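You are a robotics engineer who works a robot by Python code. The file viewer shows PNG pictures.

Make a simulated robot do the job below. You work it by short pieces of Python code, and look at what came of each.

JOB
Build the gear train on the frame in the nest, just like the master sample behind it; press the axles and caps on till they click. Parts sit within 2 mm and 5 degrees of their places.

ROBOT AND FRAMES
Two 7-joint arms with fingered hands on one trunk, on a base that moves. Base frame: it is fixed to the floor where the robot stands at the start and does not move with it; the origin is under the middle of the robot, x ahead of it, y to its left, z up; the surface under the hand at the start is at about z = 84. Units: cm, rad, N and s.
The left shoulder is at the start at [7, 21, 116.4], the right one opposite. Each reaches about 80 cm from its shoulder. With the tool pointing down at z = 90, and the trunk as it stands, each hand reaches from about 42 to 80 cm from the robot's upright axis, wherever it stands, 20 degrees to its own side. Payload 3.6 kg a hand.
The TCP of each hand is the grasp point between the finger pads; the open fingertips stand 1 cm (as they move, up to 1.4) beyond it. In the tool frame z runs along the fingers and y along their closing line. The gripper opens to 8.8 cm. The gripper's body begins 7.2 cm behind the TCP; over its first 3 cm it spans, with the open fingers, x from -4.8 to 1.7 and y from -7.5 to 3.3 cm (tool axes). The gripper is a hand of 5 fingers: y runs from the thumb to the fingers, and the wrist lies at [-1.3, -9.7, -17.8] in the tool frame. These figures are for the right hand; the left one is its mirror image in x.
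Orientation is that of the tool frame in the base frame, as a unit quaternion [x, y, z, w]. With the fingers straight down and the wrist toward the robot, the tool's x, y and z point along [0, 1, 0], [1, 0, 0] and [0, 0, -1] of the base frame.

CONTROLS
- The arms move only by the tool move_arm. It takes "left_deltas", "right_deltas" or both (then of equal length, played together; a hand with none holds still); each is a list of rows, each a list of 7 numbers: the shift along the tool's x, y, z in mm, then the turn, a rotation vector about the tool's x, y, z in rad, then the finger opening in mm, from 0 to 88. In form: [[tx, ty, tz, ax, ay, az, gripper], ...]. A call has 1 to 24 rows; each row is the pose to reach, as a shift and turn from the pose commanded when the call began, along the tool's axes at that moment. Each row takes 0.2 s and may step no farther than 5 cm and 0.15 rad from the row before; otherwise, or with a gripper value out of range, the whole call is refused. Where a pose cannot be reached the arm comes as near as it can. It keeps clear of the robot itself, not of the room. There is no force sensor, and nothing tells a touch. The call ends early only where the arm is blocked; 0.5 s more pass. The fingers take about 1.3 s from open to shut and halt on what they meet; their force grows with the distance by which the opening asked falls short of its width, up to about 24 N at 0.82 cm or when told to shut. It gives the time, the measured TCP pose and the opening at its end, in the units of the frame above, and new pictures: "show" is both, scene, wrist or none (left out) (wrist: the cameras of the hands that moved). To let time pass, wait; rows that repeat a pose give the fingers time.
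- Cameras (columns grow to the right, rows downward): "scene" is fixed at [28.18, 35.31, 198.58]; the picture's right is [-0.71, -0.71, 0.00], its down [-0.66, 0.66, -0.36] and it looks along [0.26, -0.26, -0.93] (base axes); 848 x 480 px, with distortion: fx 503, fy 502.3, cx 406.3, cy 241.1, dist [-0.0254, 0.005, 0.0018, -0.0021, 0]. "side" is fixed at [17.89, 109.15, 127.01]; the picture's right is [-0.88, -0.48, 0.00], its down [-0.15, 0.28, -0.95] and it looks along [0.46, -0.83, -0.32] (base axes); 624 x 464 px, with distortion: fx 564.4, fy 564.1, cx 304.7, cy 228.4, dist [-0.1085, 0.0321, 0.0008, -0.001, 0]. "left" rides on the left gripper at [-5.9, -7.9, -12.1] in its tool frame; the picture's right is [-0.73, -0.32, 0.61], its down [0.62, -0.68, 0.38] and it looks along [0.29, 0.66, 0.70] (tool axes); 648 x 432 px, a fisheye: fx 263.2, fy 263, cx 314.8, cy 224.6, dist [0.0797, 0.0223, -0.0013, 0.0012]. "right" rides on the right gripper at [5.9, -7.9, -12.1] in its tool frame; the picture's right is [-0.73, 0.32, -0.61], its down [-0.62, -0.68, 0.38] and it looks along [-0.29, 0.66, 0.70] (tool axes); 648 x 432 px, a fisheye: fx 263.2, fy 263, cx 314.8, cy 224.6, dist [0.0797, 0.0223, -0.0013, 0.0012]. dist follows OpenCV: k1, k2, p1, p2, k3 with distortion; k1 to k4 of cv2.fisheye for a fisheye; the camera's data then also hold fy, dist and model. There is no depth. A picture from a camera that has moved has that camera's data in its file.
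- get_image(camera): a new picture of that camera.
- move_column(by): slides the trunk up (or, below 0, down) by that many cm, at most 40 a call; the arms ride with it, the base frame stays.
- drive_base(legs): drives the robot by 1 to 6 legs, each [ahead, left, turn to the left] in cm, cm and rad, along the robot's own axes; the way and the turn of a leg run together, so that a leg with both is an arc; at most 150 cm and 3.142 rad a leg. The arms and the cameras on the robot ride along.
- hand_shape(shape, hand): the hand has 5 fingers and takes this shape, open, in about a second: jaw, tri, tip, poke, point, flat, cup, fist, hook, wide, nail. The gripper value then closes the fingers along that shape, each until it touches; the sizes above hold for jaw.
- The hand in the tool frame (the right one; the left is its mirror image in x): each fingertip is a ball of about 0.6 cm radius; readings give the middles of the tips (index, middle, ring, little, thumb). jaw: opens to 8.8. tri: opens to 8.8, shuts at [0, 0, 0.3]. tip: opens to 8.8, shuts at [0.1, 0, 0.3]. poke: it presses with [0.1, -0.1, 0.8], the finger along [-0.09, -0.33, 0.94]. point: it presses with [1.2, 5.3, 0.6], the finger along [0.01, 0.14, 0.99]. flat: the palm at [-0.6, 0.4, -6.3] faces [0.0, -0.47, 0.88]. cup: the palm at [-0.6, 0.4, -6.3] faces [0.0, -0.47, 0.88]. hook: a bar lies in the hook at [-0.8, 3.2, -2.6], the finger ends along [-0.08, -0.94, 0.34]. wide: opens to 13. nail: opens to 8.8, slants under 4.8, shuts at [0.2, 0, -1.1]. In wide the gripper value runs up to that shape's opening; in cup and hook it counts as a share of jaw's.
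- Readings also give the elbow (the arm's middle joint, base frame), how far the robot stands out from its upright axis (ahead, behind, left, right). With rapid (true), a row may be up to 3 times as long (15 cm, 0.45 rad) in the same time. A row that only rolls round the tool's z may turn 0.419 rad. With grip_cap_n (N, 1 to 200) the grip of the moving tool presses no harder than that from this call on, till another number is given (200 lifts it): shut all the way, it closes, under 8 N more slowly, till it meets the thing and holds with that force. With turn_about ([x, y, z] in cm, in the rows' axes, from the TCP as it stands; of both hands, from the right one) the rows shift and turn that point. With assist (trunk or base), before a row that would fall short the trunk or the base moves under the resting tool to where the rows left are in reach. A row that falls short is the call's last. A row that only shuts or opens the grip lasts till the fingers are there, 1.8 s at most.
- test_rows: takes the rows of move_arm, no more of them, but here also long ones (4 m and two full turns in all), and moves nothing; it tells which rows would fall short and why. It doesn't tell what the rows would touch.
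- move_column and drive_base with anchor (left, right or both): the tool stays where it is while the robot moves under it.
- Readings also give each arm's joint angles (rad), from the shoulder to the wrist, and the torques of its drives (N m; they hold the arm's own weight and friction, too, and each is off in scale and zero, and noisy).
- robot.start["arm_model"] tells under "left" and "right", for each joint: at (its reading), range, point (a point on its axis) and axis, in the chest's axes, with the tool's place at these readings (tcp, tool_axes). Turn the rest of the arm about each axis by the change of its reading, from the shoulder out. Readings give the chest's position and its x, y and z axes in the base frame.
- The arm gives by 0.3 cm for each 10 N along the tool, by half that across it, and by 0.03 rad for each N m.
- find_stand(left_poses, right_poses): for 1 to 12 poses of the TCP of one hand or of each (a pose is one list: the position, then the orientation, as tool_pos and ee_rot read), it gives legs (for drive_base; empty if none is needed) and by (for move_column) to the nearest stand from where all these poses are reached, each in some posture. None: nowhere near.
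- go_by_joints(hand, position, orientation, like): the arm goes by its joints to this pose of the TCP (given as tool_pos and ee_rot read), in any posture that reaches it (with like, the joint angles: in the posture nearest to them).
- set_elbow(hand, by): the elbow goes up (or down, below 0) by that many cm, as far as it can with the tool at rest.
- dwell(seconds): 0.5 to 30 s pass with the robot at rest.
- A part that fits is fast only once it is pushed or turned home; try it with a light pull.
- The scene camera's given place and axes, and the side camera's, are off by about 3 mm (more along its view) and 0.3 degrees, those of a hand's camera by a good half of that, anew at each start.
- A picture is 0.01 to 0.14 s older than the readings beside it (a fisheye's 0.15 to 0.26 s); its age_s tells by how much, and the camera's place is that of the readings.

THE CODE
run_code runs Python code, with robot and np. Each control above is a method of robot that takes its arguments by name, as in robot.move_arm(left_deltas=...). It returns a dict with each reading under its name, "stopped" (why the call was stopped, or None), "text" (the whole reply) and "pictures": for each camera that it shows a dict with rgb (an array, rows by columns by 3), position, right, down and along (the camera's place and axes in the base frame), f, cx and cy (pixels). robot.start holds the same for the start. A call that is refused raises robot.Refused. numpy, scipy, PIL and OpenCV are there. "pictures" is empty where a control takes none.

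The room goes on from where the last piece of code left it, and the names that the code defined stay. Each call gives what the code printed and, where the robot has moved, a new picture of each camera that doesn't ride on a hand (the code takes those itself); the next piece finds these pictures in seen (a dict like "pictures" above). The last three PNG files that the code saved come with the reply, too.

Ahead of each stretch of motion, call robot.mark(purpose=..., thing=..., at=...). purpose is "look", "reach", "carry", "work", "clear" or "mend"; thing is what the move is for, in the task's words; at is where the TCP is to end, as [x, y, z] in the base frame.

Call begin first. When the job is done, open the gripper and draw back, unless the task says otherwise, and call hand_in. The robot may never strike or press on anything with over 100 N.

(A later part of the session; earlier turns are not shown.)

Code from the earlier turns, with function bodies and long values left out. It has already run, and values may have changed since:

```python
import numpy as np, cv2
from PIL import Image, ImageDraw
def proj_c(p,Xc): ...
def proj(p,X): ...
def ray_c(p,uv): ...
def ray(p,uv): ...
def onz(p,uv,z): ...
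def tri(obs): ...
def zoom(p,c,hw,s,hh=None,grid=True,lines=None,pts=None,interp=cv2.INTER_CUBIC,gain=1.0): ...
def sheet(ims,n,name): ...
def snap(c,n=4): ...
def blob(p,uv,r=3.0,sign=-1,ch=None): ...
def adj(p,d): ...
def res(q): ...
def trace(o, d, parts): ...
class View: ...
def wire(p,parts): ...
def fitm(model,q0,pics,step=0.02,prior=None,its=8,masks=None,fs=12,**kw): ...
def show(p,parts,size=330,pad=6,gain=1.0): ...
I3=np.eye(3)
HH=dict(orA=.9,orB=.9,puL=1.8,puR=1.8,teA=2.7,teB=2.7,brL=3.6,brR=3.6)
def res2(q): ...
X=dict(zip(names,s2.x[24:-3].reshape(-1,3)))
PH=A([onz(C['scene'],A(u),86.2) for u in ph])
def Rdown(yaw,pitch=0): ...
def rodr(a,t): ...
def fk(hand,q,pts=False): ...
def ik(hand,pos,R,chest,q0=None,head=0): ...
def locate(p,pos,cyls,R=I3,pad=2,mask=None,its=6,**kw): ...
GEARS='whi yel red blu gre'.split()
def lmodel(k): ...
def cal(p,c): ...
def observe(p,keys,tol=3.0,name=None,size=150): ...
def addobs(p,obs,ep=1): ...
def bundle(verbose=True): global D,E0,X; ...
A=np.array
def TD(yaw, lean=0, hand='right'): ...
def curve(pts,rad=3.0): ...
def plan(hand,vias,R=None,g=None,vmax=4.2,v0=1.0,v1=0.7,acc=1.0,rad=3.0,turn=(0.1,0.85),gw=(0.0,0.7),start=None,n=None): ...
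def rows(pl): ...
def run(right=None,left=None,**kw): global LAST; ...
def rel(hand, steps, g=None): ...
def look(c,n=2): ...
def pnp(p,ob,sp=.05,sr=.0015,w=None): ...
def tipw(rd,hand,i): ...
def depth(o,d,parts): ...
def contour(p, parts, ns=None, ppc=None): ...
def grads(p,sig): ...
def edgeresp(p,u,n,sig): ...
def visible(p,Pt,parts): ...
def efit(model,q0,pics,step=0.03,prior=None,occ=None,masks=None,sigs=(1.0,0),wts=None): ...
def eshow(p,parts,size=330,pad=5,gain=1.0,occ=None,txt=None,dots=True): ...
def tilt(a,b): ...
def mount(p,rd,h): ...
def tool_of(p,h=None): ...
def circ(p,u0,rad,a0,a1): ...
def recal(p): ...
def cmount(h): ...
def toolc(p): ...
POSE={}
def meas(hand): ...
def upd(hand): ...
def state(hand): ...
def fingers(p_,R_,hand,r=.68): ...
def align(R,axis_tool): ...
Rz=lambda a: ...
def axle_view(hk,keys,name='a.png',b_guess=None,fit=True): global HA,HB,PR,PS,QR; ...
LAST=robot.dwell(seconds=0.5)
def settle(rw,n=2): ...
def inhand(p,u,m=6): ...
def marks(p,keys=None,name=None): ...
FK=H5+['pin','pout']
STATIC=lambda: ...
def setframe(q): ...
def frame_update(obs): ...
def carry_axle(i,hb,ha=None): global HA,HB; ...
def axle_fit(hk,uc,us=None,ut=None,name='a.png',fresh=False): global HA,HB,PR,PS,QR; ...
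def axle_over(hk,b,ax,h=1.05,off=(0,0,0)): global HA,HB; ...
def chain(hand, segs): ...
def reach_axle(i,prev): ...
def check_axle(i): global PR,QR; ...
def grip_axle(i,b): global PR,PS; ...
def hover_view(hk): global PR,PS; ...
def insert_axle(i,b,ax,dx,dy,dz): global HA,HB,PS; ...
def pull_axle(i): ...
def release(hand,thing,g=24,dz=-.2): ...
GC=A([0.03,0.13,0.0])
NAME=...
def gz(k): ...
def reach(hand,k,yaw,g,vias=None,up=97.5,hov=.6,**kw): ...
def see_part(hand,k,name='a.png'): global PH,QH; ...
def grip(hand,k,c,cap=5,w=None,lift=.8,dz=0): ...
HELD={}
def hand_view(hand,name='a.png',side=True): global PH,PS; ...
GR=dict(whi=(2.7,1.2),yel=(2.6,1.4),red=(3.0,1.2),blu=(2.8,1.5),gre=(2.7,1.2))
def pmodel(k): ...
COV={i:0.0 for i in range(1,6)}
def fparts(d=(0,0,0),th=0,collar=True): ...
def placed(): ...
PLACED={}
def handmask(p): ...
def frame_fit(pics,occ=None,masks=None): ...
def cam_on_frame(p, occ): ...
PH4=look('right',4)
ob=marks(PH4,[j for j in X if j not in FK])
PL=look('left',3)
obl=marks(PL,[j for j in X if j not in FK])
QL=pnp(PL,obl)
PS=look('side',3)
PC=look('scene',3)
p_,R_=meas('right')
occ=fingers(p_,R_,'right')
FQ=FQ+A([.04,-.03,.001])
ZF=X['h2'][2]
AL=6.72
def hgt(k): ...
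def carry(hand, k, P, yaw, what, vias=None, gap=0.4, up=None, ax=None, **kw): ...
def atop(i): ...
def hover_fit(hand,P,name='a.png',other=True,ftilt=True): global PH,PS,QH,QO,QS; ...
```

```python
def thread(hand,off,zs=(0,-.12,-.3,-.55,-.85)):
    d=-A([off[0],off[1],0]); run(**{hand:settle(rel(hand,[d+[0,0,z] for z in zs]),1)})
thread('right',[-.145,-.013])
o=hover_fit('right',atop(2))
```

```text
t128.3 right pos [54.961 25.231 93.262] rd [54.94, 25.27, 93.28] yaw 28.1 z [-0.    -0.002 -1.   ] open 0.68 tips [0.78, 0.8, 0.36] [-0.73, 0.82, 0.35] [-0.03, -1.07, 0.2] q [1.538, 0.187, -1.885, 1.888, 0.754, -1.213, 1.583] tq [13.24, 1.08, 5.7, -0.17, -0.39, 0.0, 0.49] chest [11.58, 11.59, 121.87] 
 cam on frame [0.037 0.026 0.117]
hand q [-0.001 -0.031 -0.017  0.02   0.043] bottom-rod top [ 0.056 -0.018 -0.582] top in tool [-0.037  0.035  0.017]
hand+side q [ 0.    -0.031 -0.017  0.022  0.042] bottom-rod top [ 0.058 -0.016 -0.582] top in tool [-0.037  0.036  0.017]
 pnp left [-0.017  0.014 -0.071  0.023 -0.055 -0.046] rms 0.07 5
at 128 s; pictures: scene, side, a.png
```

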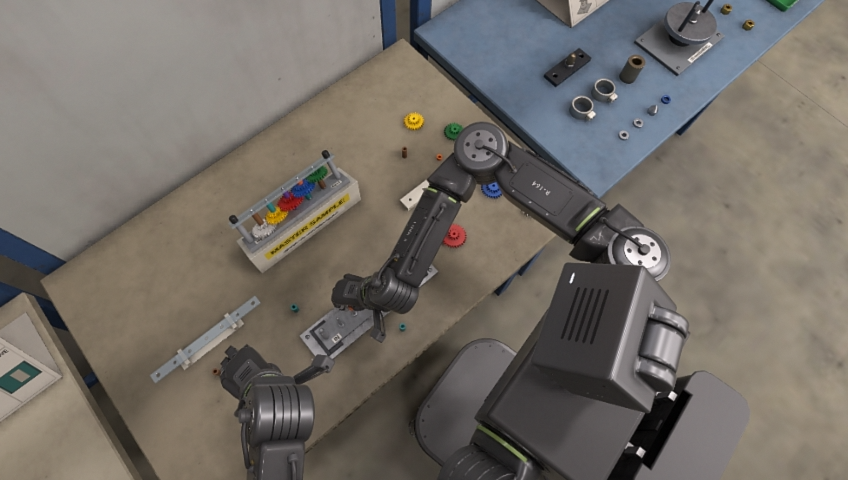

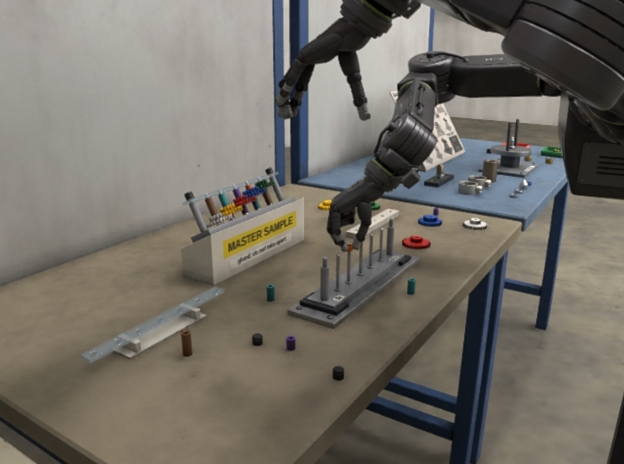

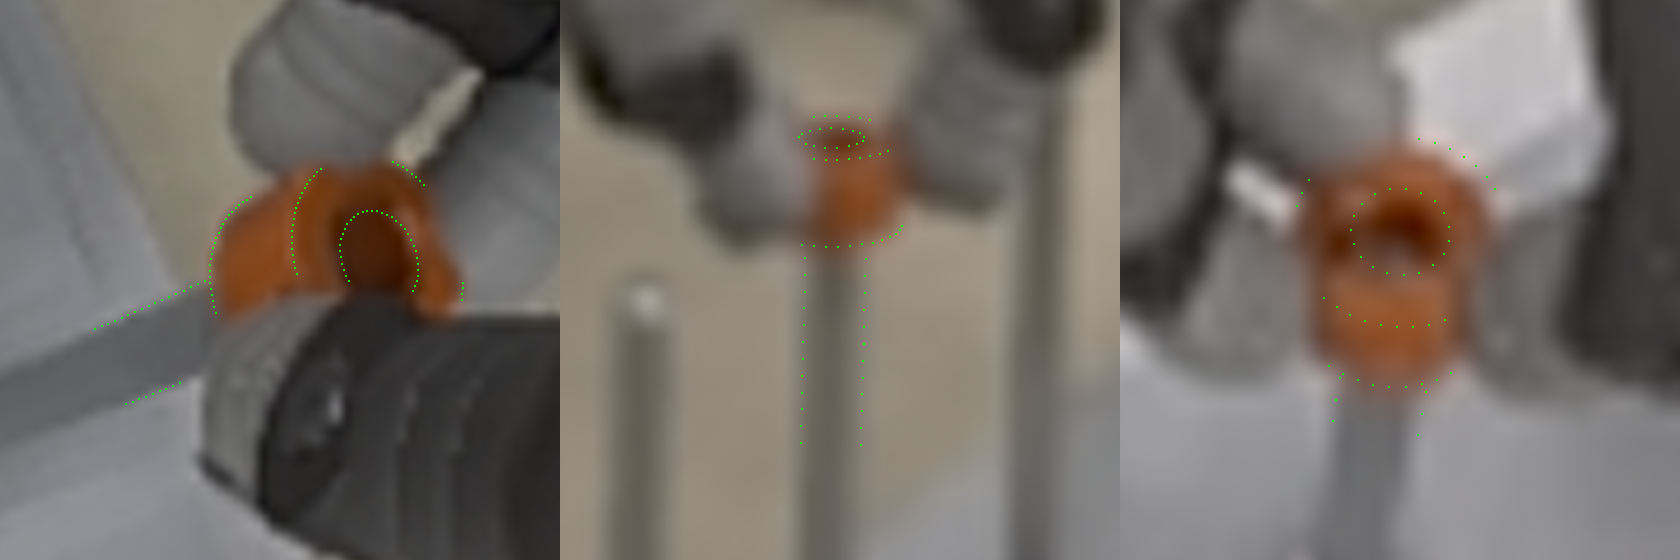

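```python
print(LAST['right_fingertips'])
def lower(hand,z,off=(0,0),g=24,thing='',n=None):
    p0=meas(hand)[0]; d=A([-off[0],-off[1],z-p0[2]]); L=abs(d[2]); n=n or max(3,int(np.ceil(L/.85)))
    f=(lambda x:.35*x+.65*x*x*(3-2*x))(np.arange(1,n+1)/n)
    run(**{hand:rel(hand,[d*[min(1,3*x),min(1,3*x),x] for x in f])})
lower('right',89.4,(.04,-.015))
hand_view('right')
sheet([zoom(PH,(300,260),130,4,110,grid=False,gain=1.2),zoom(PS,(355,255),55,8,55,grid=False,gain=1.4)],2,'b.png')
```

```text
[[0.78, 0.8, 0.36], [-0.73, 0.82, 0.35], [-2.15, -0.52, -5.2], [-3.14, -0.54, -5.83], [-0.03, -1.07, 0.2]]
t129.7 right pos [55.059 25.372 89.341] rd [55.03, 25.36, 89.3] yaw 28.0 z [-0.001 -0.003 -1.   ] open 0.69 tips [0.81, 0.8, 0.28] [-0.73, 0.82, 0.35] [-0.03, -1.07, 0.2] q [1.464, 0.164, -1.944, 1.829, 0.665, -1.169, 1.616] tq [12.99, -0.41, 5.82, -0.25, -0.45, 0.18, 0.52] chest [11.58, 11.57, 121.92]
at 130 s; pictures: scene, side, a.png
```

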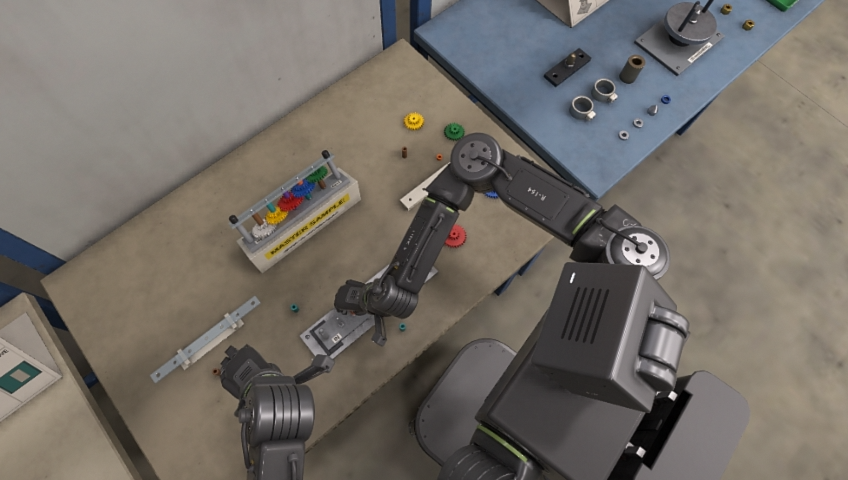

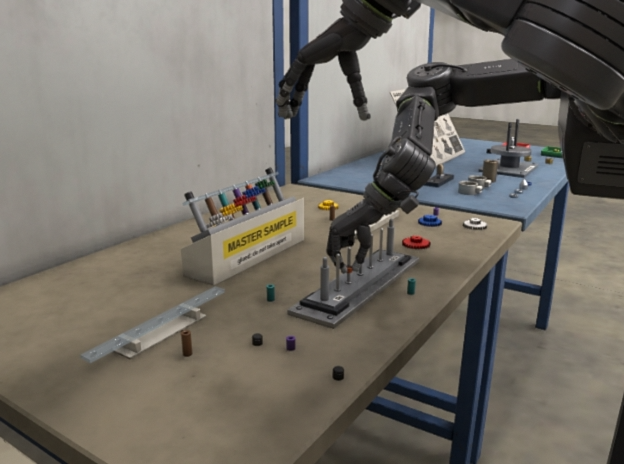

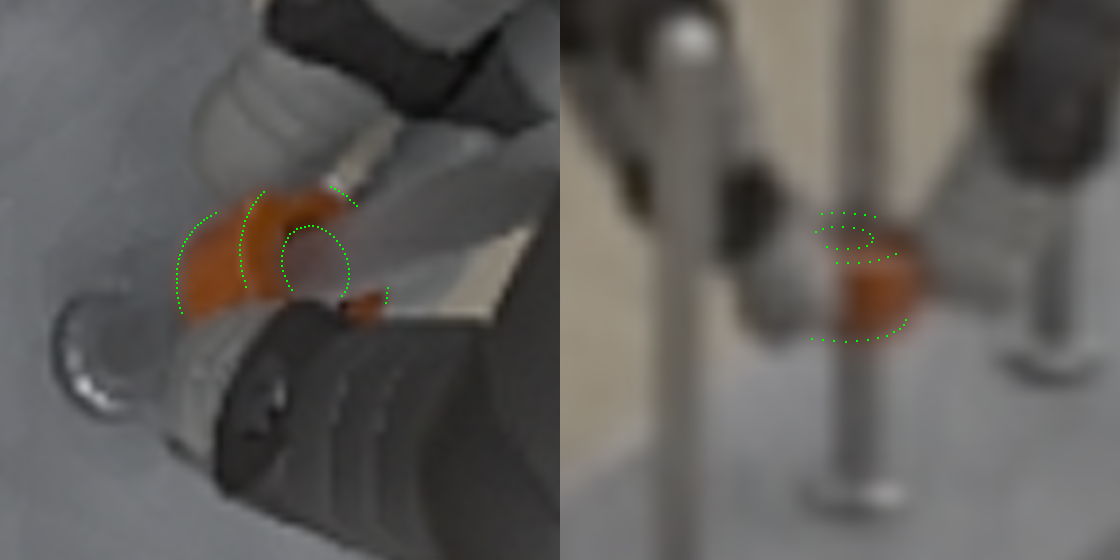

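```python
release('right','orange spacer on axle 2',g=24,dz=-.1)
HELD.pop('right'); PLACED['orA']=(2,.2); COV[2]=1.1
def placed_view(hand,keys,name='a.png',pad=14):
    global PH,PS,QO
    PH=look(hand,3); PS=look('side',3); QO=look('left' if hand=='right' else 'right',3); p_,R_=toolc(PH); occ=fingers(p_,R_,hand)
    mm=[]
    for k in keys:
        i,z=PLACED[k]; mm.append((X[f'h{i}']+[0,0,z+hgt(k)],I3,pmodel(k)))
    sheet([eshow(p,mm,560,pad=pd,gain=1.4,occ=occ) for p,pd in((PH,pad*2),(PS,pad),(QO,pad))],3,name)
placed_view('right',['orA'])
```

```text
t131.3 right pos [55.112 25.338 89.294] rd [55.21, 25.32, 89.24] yaw 28.0 z [-0.001 -0.004 -1.   ] open 2.34 tips [0.83, 1.8, 0.4] [-0.75, 1.83, 0.26] [-0.01, -1.87, 0.27] q [1.464, 0.164, -1.944, 1.826, 0.665, -1.166, 1.614] tq [13.4, 0.34, 5.74, -0.15, -0.31, -0.01, 0.44] chest [11.59, 11.6, 121.91]
at 131 s; pictures: scene, side, a.png
```

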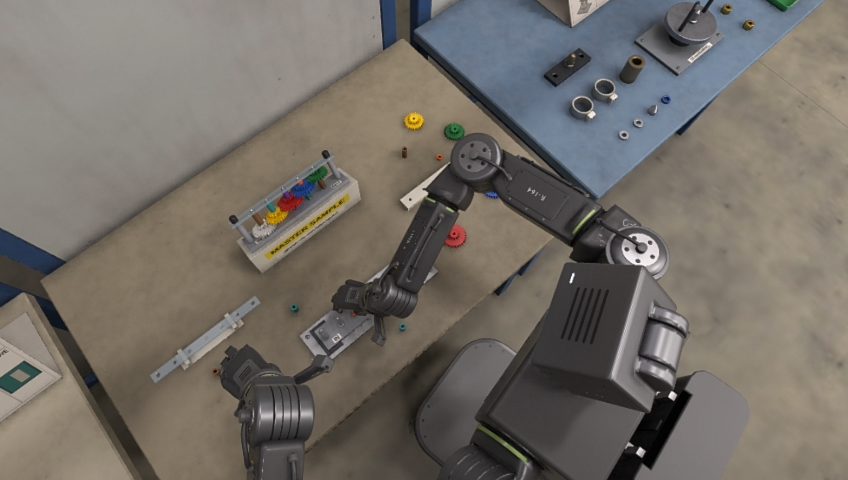

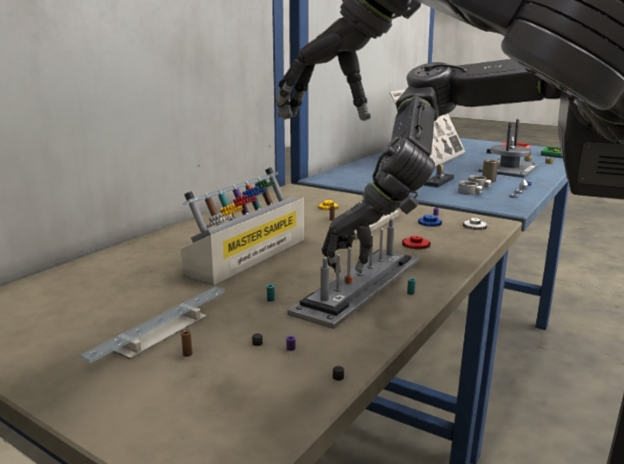

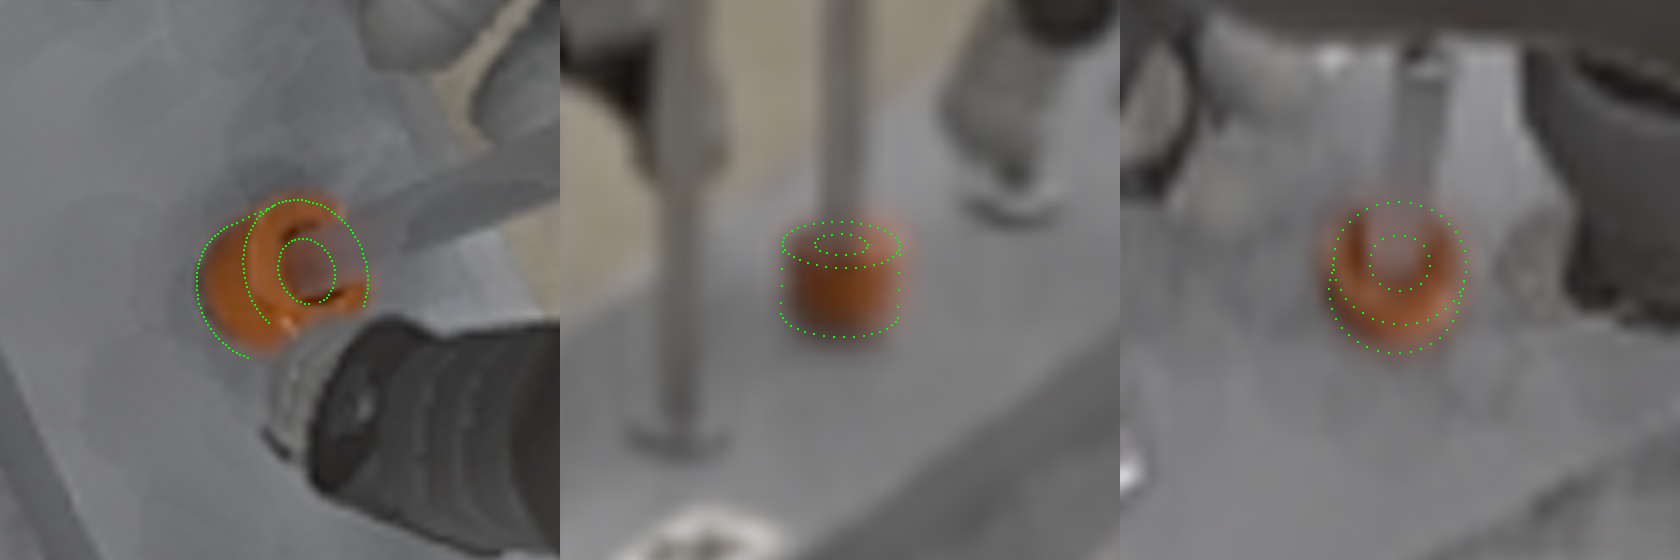

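```python
reach('right','whi',25,40,vias=[[52.5,5,97.0]],up=97.0,hov=.7,vmax=4.7,acc=1.0)
c=see_part('right','whi')
```

```text
19 rows
right hand would fall short: row 9, 10, 11, 12, 13, 14, 15, 16, 17, 18, 19 (row 9: joint 4 at its end (1 is at the shoulder); short by 4.6 cm and 0.017 rad; another posture of the arm reaches the last pose; with assist the robot looks for a place from which the rows are in reach)
right fingertips at the last pose, as now bent (base frame): [[44.9, -23.4, 85.9], [45.5, -24.7, 86.0], [43.9, -27.0, 90.9], [44.2, -27.9, 91.6], [41.8, -25.7, 86.1]]
 pnp right [-0.005  0.053  0.006  0.021 -0.01  -0.095] rms 0.06 4
whi [ 43.742 -24.744  85.935] map [ 43.742 -24.744  85.935] in tool [-38.936 -33.392   3.545] ['brL', 'puL', 'teA', 'c1']
at 131 s; pictures: scene, side, a.png
```

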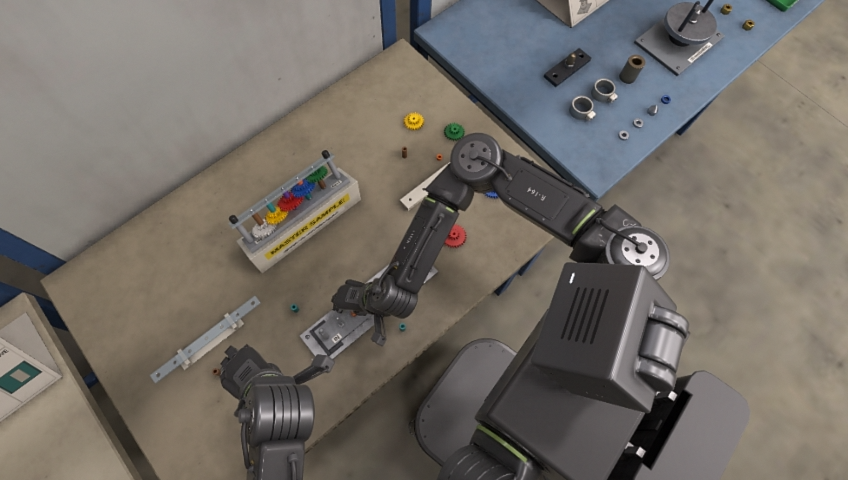

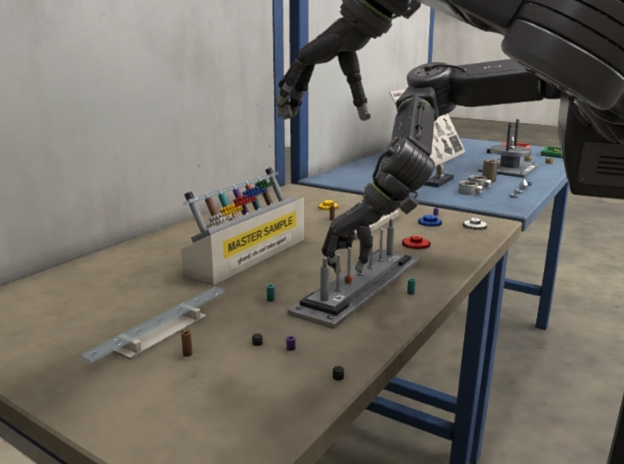

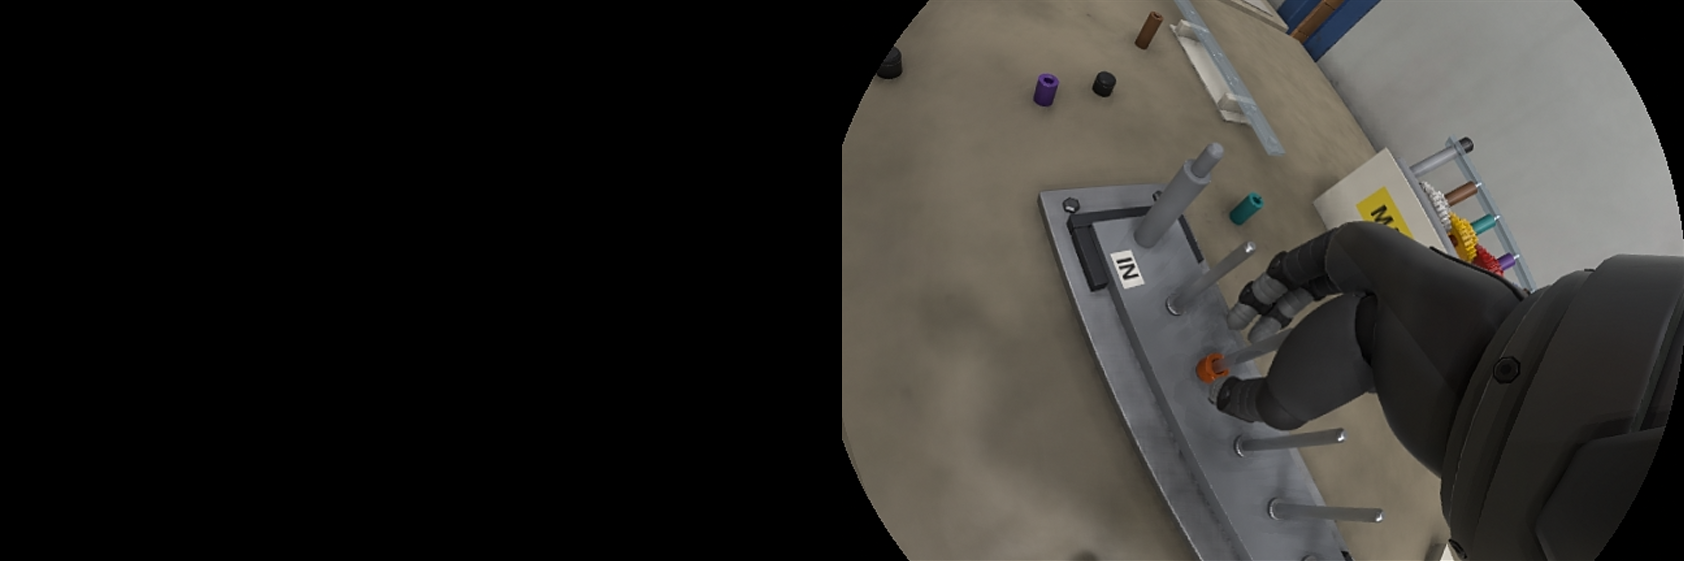

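```python
M=robot.start['arm_model']['right']; print(M['range'])
chest=A(LAST['chest position']); HEAD=0.117
def ikm(hand,pos,yaw,q0=None):
    q,e,m,j=ik(hand,A(pos,float),TD(yaw),chest,q0 if q0 is not None else LAST[hand+'_joint angles'],HEAD); return q,e,m,j
for z in (96.5,92,88,85.8):
    print('z',z)
    for y in (10,0,-10,-18,-25):
        s=''
        for x in (44,48,52,56,60):
            q,e,m,j=ikm('right',[x,y,z],25); s+=f' | x{x} e{e:.1f} m{m:.2f}j{j+1}'
        print('  y',y,s)
```

```text
[[-1.15192, 2.96706], [-0.40143, 2.56563], [-2.56563, 2.56563], [0.03491, 2.51327], [-2.86234, 2.86234], [-1.41372, 1.41372], [-3.00197, 3.00197]]
z 96.5
  y 10  | x44 e2.1 m0.00j4 | x48 e0.0 m0.01j4 | x52 e0.0 m0.13j4 | x56 e0.0 m0.26j4 | x60 e0.0 m0.37j6
  y 0  | x44 e5.6 m0.00j4 | x48 e2.6 m0.00j4 | x52 e0.0 m0.02j4 | x56 e0.0 m0.16j4 | x60 e0.0 m0.30j4
  y -10  | x44 e4.5 m0.00j4 | x48 e1.9 m0.00j4 | x52 e0.0 m0.04j4 | x56 e0.0 m0.18j4 | x60 e0.0 m0.32j4
  y -18  | x44 e1.3 m0.00j4 | x48 e0.0 m0.04j4 | x52 e0.0 m0.16j4 | x56 e0.0 m0.29j4 | x60 e0.0 m0.43j4
  y -25  | x44 e0.0 m0.12j4 | x48 e0.0 m0.22j4 | x52 e0.0 m0.32j4 | x56 e0.0 m0.44j4 | x60 e0.0 m0.57j4
z 92
  y 10  | x44 e0.5 m0.00j4 | x48 e0.0 m0.08j4 | x52 e0.0 m0.19j4 | x56 e0.0 m0.32j6 | x60 e0.0 m0.41j6
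  y 0  | x44 e3.9 m0.00j4 | x48 e1.1 m0.00j4 | x52 e0.0 m0.08j4 | x56 e0.0 m0.21j4 | x60 e0.0 m0.36j4
  y -10  | x44 e2.9 m0.00j4 | x48 e0.4 m0.00j4 | x52 e0.0 m0.10j4 | x56 e0.0 m0.24j4 | x60 e0.0 m0.38j4
  y -18  | x44 e0.0 m0.01j4 | x48 e0.0 m0.10j4 | x52 e0.0 m0.22j4 | x56 e0.0 m0.34j4 | x60 e0.0 m0.48j4
  y -25  | x44 e0.0 m0.18j4 | x48 e0.0 m0.27j4 | x52 e0.0 m0.37j4 | x56 e0.0 m0.49j4 | x60 e0.0 m0.62j4
z 88
  y 10  | x44 e0.0 m0.06j4 | x48 e0.0 m0.16j4 | x52 e0.0 m0.27j4 | x56 e0.0 m0.35j6 | x60 e0.0 m0.44j6
  y 0  | x44 e1.7 m0.00j4 | x48 e0.0 m0.04j4 | x52 e0.0 m0.16j4 | x56 e0.0 m0.29j4 | x60 e0.0 m0.43j4
  y -10  | x44 e0.9 m0.00j4 | x48 e0.0 m0.06j4 | x52 e0.0 m0.18j4 | x56 e0.0 m0.31j4 | x60 e0.0 m0.39j3
  y -18  | x44 e0.0 m0.09j4 | x48 e0.0 m0.18j4 | x52 e0.0 m0.29j4 | x56 e0.0 m0.41j4 | x60 e0.0 m0.47j3
  y -25  | x44 e0.0 m0.26j4 | x48 e0.0 m0.34j4 | x52 e0.0 m0.44j4 | x56 e0.0 m0.55j3 | x60 e0.0 m0.59j3
z 85.8
  y 10  | x44 e0.0 m0.06j6 | x48 e0.0 m0.19j6 | x52 e0.0 m0.30j6 | x56 e0.0 m0.37j6 | x60 e0.0 m0.47j6
  y 0  | x44 e0.1 m0.00j4 | x48 e0.0 m0.09j4 | x52 e0.0 m0.21j4 | x56 e0.0 m0.33j4 | x60 e0.0 m0.47j4
  y -10  | x44 e0.0 m0.02j4 | x48 e0.0 m0.12j4 | x52 e0.0 m0.23j4 | x56 e0.0 m0.35j4 | x60 e0.0 m0.38j3
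  y -18  | x44 e0.0 m0.14j4 | x48 e0.0 m0.23j4 | x52 e0.0 m0.33j4 | x56 e0.0 m0.45j4 | x60 e0.0 m0.35j3
  y -25  | x44 e0.0 m0.30j4 | x48 e0.0 m0.39j4 | x52 e0.0 m0.48j4 | x56 e0.0 m0.58j3 | x60 e0.0 m0.54j3
at 131 s; pictures: none, as the robot has not moved
```

```python
def reach(hand,k,yaw,g,vias=None,up=97.0,hov=.6,app=6,**kw):
    R=TD(yaw); gc=GC*[1 if hand=='right' else -1,1,1]; tgt=A([X[k][0],X[k][1],gz(k)])-R@gc; p0=meas(hand)[0]
    robot.mark(purpose='reach',thing=NAME[k],at=[float(x) for x in tgt])
    vs=([A([p0[0],p0[1],up])] if up else [])+[A(v,float) for v in(vias or [])]+[A([tgt[0],tgt[1],tgt[2]+app]),tgt+[0,0,hov]]
    o=dict(vmax=4.6,v0=1.0,v1=.4,acc=.9,rad=([2.5] if up else [])+[7]*len(vias or [])+[4],turn=(.15,.8),gw=(.3,.85)); o.update(kw)
    pl=plan(hand,vs,R,g,**o); rw=settle(rows(pl),2); print(len(rw),'rows')
    if len(rw)>24: print('too long'); return False
    t_=robot.test_rows(**{hand+'_deltas':rw})['text']
    if not t_.startswith('every'): print(t_); return False
    run(**{hand:rw}); return True
if reach('right','whi',25,40,vias=[[56,2,96.5],[53.5,-14,93.5]],hov=.7):
    c=see_part('right','whi')
```

```text
20 rows
t135.9 right pos [ 43.882 -24.855  86.334] rd [43.79, -24.88, 86.33] yaw 25.1 z [-0.004  0.004 -1.   ] open 3.84 tips [0.8, 2.45, 0.43] [-0.68, 2.5, 0.4] [0.03, -2.53, 0.22] q [1.515, 2.033, -2.227, 2.243, 1.084, -0.375, 0.033] tq [0.21, 0.8, 3.85, 1.26, 0.15, 0.46, 0.48] chest [11.5, 11.32, 121.66] 
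 pnp right [-0.021  0.047 -0.068  0.043  0.028  0.   ] rms 1.09 4
whi [ 43.843 -24.561  85.935] map [ 43.742 -24.744  85.935] in tool [0.287 0.118 0.416] ['brR', 'orB', 'red', 'yel']
at 136 s; pictures: scene, side, a.png
```

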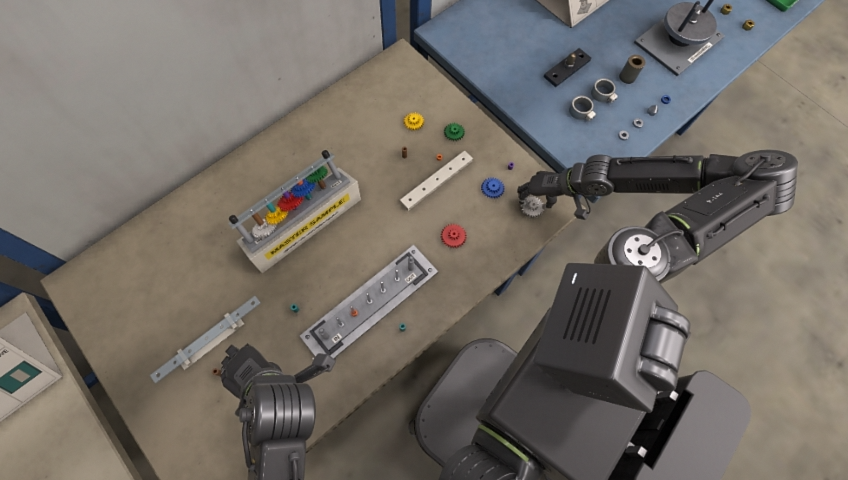

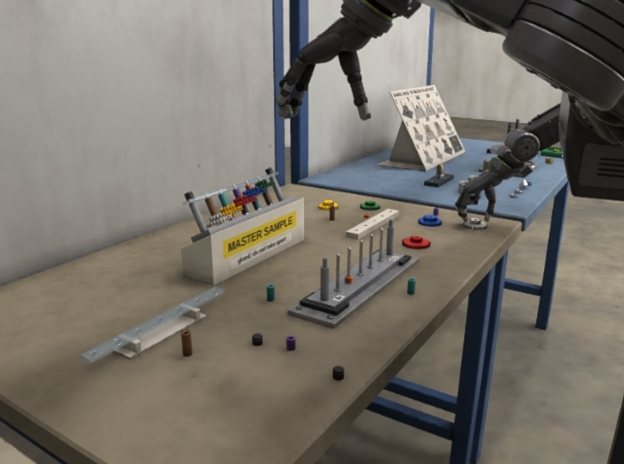

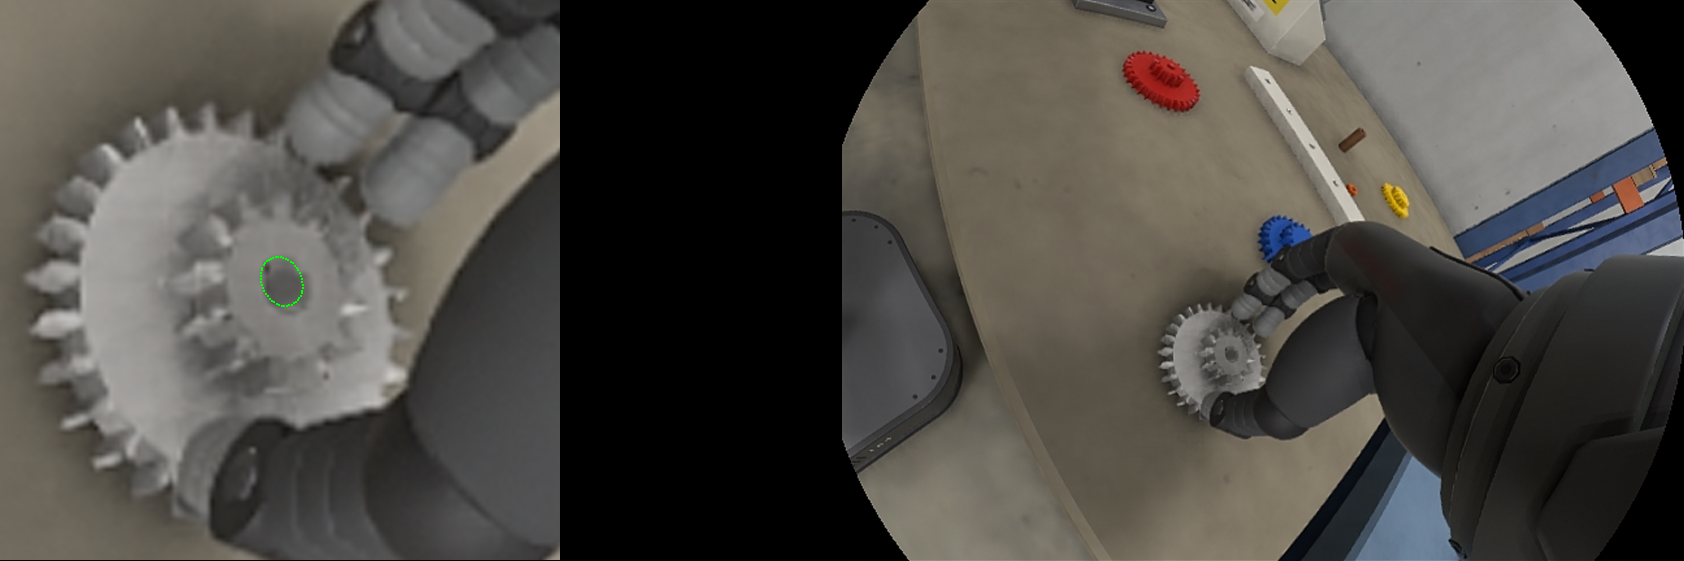

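```python
GC=A([0.02,0.10,0])
grip('right','whi',c,cap=4,w=33,dz=.05)
hand_view('right')
```

```text
t138.0 right pos [ 43.694 -24.524  85.825] rd [43.71, -24.47, 85.82] yaw 25.2 z [-0.005  0.002 -1.   ] open 2.11 tips [0.67, 1.62, 0.38] [-0.62, 1.65, 0.27] [0.01, -1.81, 0.22] q [1.536, 2.03, -2.26, 2.243, 1.042, -0.372, 0.065] tq [-0.12, 0.87, 4.02, 1.06, 0.15, 0.53, 0.45] chest [11.5, 11.33, 121.66] 
held at ('whi', array([-0.096,  0.119, -0.11 ]))
at 138 s; pictures: scene, side, a.png
```

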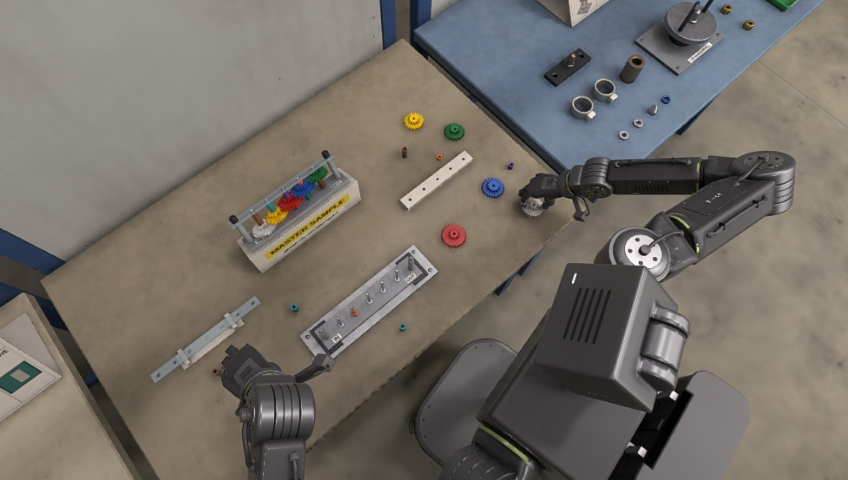

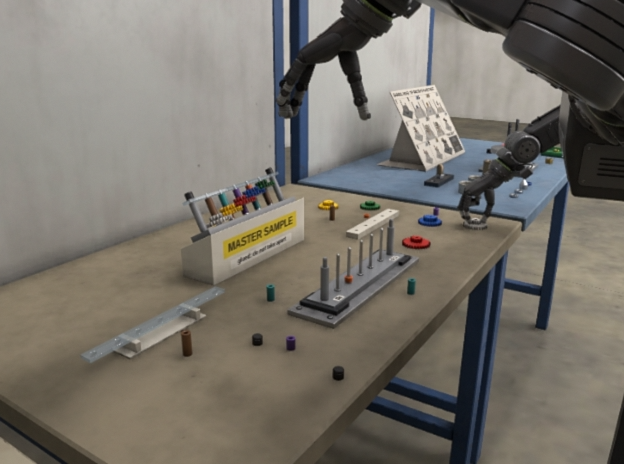

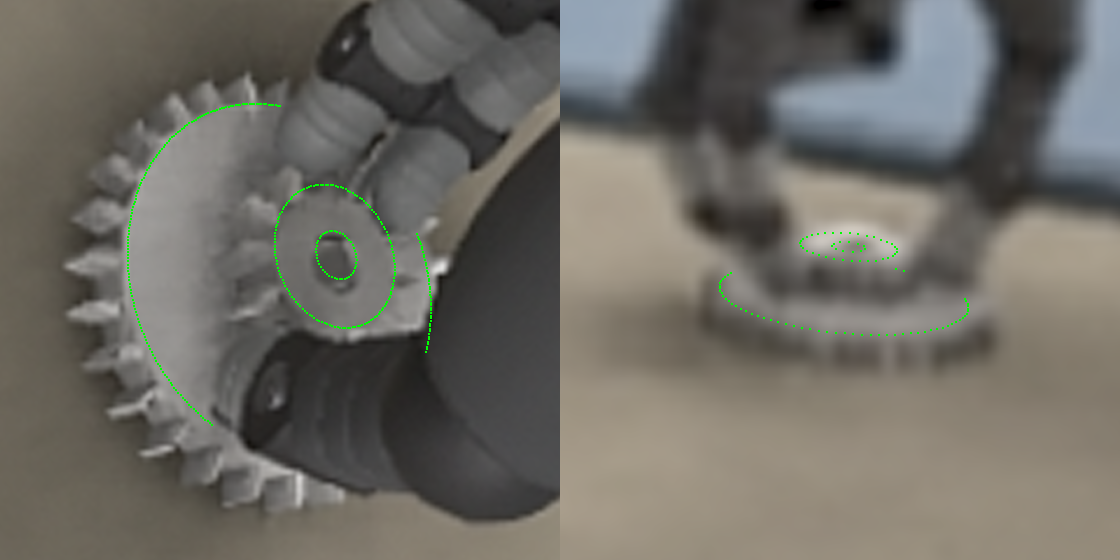

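```python
def held_on_table(hand,name='a.png'):
    global PH,QH
    k,ct=HELD[hand][:2]; PH=look(hand,3); ob=marks(PH,[j for j in X if j not in FK and j!=k]); QH=pnp(PH,ob) if len(ob)>1 else PH
    p_,R_=toolc(QH); occ=fingers(p_,R_,hand); c0=p_+R_@ct; c0[2]=X[k][2]
    m=lambda q:[(c0+[q[0],q[1],0],I3,pmodel(k))]
    q=efit(m,[0,0],[QH],step=.04,prior=[.2,.2],occ=occ,sigs=(1.2,.6,0))
    m2=lambda q:[(c0+q[:3],tilt(q[3],q[4]),pmodel(k))]
    q2=efit(m2,np.r_[q,0,0,0],[QH],step=[.04,.04,.03,.02,.02],prior=[.2,.2,.06,.06,.06],occ=occ,sigs=(.6,0))
    ct=R_.T@(m(q)[0][0]-p_); HELD[hand]=(k,ct); print('held',ct,'free fit',q2-np.r_[q,0,0,0])
    sheet([eshow(QH,m(q),700,pad=18,gain=1.3,occ=occ),eshow(QH,m2(q2),700,pad=18,gain=1.3,occ=occ)],2,name)
held_on_table('right')
```

```text
pnp right [ 0.043  0.021 -0.077  0.029 -0.061 -0.195] rms 0.47 4
held [-0.061  0.09  -0.033] free fit [-0.08  -0.077  0.049  0.051 -0.064]
at 138 s; pictures: a.png
```

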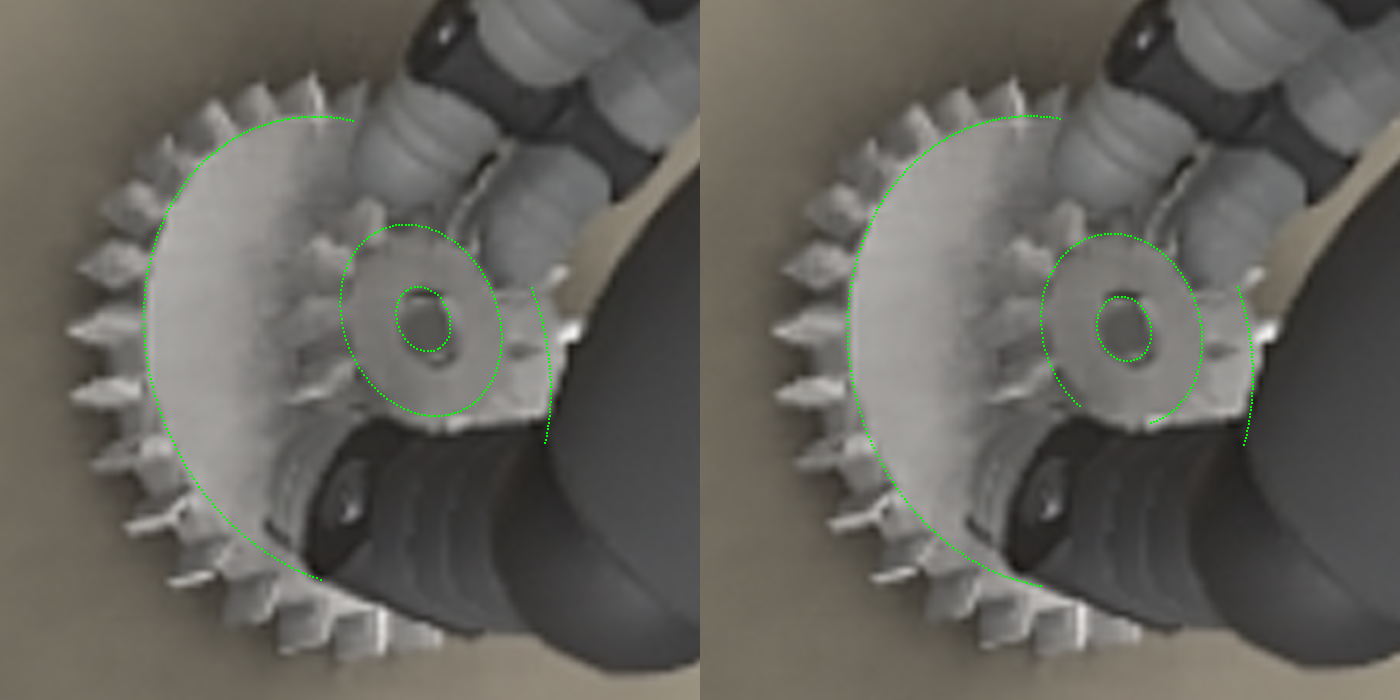

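```python
def carry(hand,k,P,yaw,what,vias=None,gap=.4,up=None,ax=None,first=None,**kw):
    # P: top of the rod that the part goes on
    ct=HELD[hand][1]; R=TD(yaw)
    if ax is not None: R=align(R,ax)
    top=A(P)+[0,0,gap+hgt(k)]; tgt=top-R@ct; p0=meas(hand)[0]
    up=up or max(tgt[2]+1.8,94.0+1.6+hgt(k))
    robot.mark(purpose='carry',thing=what,at=[float(x) for x in tgt])
    vs=[A([p0[0],p0[1],first or up])]+[A(list(v)+[up]*(3-len(v)),float) for v in(vias or [])]+[A([tgt[0],tgt[1],up]),tgt]
    o=dict(vmax=4.4,v0=.8,v1=.35,acc=.8,rad=[4]+[7]*len(vias or [])+[2.0],turn=(.15,.8)); o.update(kw)
    pl=plan(hand,vs,R,None,**o); rw=settle(rows(pl),2); print(len(rw),'rows')
    if len(rw)>24: print('too long'); return False
    t_=robot.test_rows(**{hand+'_deltas':rw})['text']
    if not t_.startswith('every'): print(t_); return False
    run(**{hand:rw}); return True
HELD['right']=('whi',A([-0.09,0.04,-0.05]))
if carry('right','whi',atop(1),28,'white gear onto axle 1',vias=[[53.5,-15,94.5],[57,1]],first=91,gap=.5):
    o=hover_fit('right',atop(1))
```

```text
21 rows
t143.1 right pos [55.195 29.111 95.355] rd [55.25, 29.01, 95.33] yaw 27.8 z [ 0.007 -0.001 -1.   ] open 2.23 tips [0.74, 1.59, 0.4] [-0.62, 1.65, 0.27] [0.1, -1.82, 0.15] q [1.606, 0.066, -1.871, 1.785, 0.85, -1.208, 1.585] tq [14.07, 1.28, 5.98, -0.61, -0.34, 0.09, 0.44] chest [11.7, 11.59, 121.61] 
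 cam on frame [-0.081 -0.031 -0.053]
hand q [-0.042 -0.085  0.051  0.093 -0.028] bottom-rod top [-0.119  0.133  0.595] top in tool [-0.146 -0.036 -0.101]
hand+side q [-0.016 -0.078  0.022  0.071 -0.04 ] bottom-rod top [-0.072  0.1    0.563] top in tool [-0.152 -0.01  -0.072]
 pnp left [-0.008  0.005 -0.053  0.066 -0.049 -0.007] rms 0.06 5
at 143 s; pictures: scene, side, a.png
```

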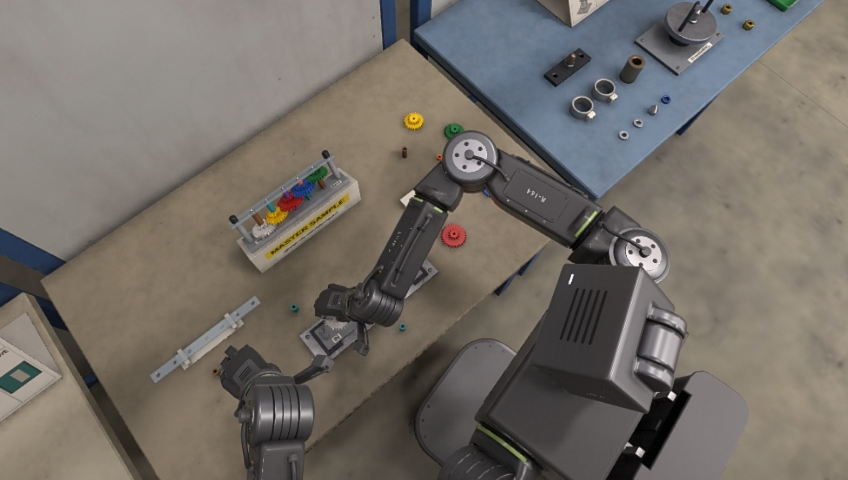

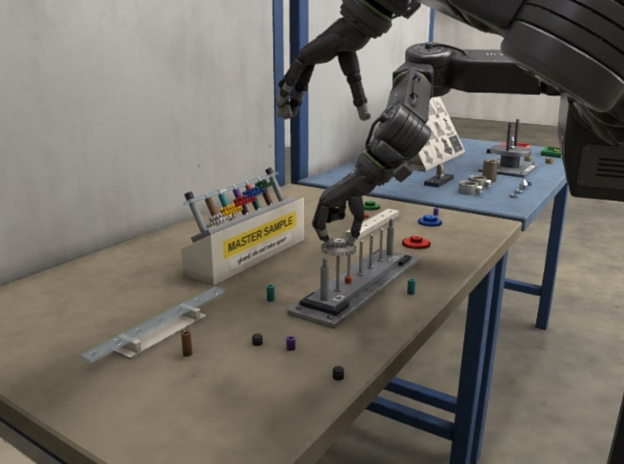

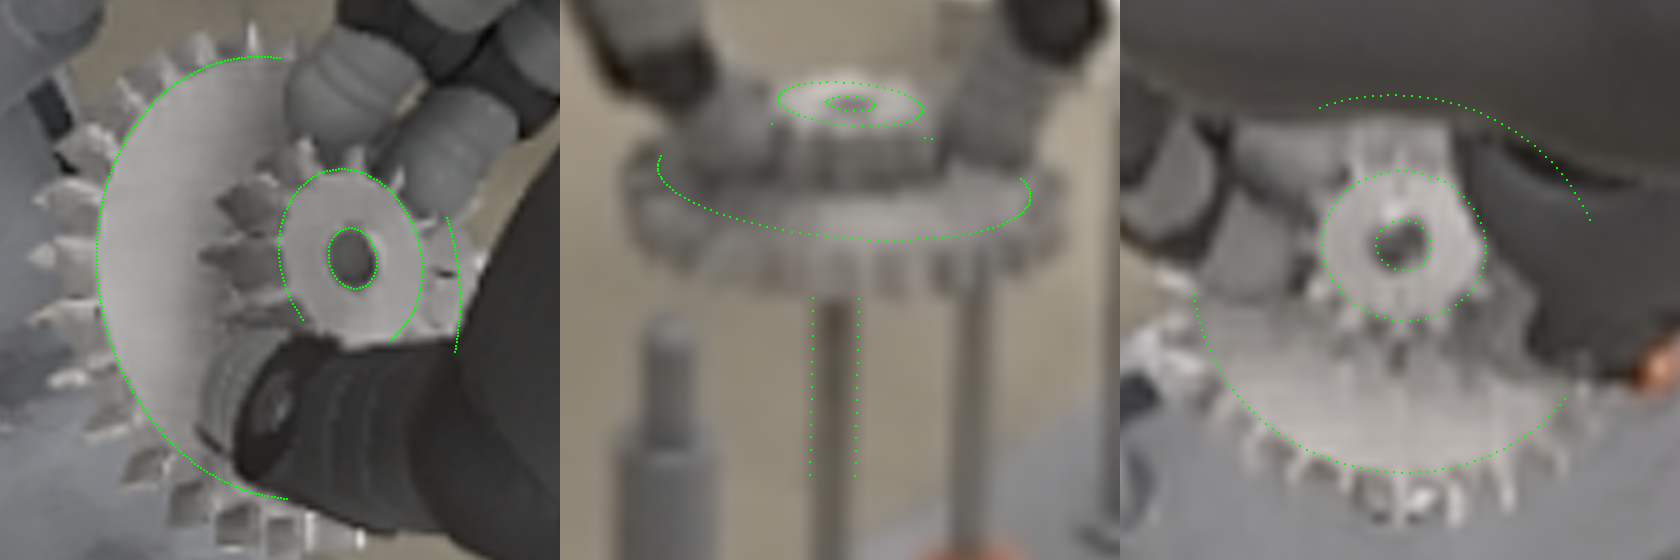

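```python
p_,R_=toolc(QH); occ=fingers(p_,R_,'right'); c0=p_+R_@HELD['right'][1]
QO2=cam_on_frame(QO,occ+[(c0,I3,[(2.9,-1.8,-1,0)])])
def gm(k,q,zw=-1.05,dr=-.25,dp=-.25): return [(c0+q[:3],tilt(q[3],q[4]),[(GR[k][1]+dp,zw,0,.32,'ti'),(GR[k][0]+dr,-1.8,zw,0,'t')])]
mL=lambda U:U[:,1]>proj(QO2,c0)[1]-12
for nm,pics,mk in (('hand',[QH],[None]),('hand+left',[QH,QO2],[None,mL]),('all',[QH,QO2,PS],[None,mL,None])):
  for zw in (-1.05,-1.0):
    q=efit(lambda q:gm('whi',q,zw),o['hand+side'][0],pics,step=[.04,.04,.03,.02,.02],prior=[.2,.2,.1,.1,.1],occ=occ,masks=mk,sigs=(.6,0))
    print(nm,zw,q,'bottom',c0+q[:3]+tilt(q[3],q[4])@A([0,0,-1.8])-atop(1))
q=efit(lambda q:gm('whi',q,*q[5:]),np.r_[q,-1.03,-.25,-.25],pics,step=[.04,.04,.03,.02,.02,.03,.02,.02],prior=[.2,.2,.1,.1,.1,.1,.1,.1],occ=occ,masks=mk,sigs=(.6,0)); print(q,'bottom',c0+q[:3]+tilt(q[3],q[4])@A([0,0,-1.8])-atop(1))
sheet([eshow(p,gm('whi',q,*q[5:]),560,pad=10,gain=1.2,occ=occ) for p in pics],3,'a.png')
```

```text
cam on frame [-0.006  0.028 -0.01 ]
hand -1.05 [-0.062 -0.086  0.078  0.093 -0.025] bottom [-0.145  0.133  0.623]
hand -1.0 [-0.119 -0.071  0.141  0.096 -0.02 ] bottom [-0.21   0.152  0.685]
hand+left -1.05 [-0.012 -0.071  0.018  0.078 -0.018] bottom [-0.107  0.12   0.559]
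hand+left -1.0 [-0.027 -0.06   0.012  0.093 -0.047] bottom [-0.071  0.159  0.558]
all -1.05 [-0.003 -0.06   0.014  0.063 -0.03 ] bottom [-0.077  0.104  0.554]
all -1.0 [-0.027 -0.055  0.015  0.047 -0.086] bottom [0.001 0.081 0.56 ]
[ 0.05  -0.084 -0.031  0.075 -0.035 -1.121 -0.237 -0.266] bottom [-0.015  0.102  0.511]
at 143 s; pictures: a.png
```

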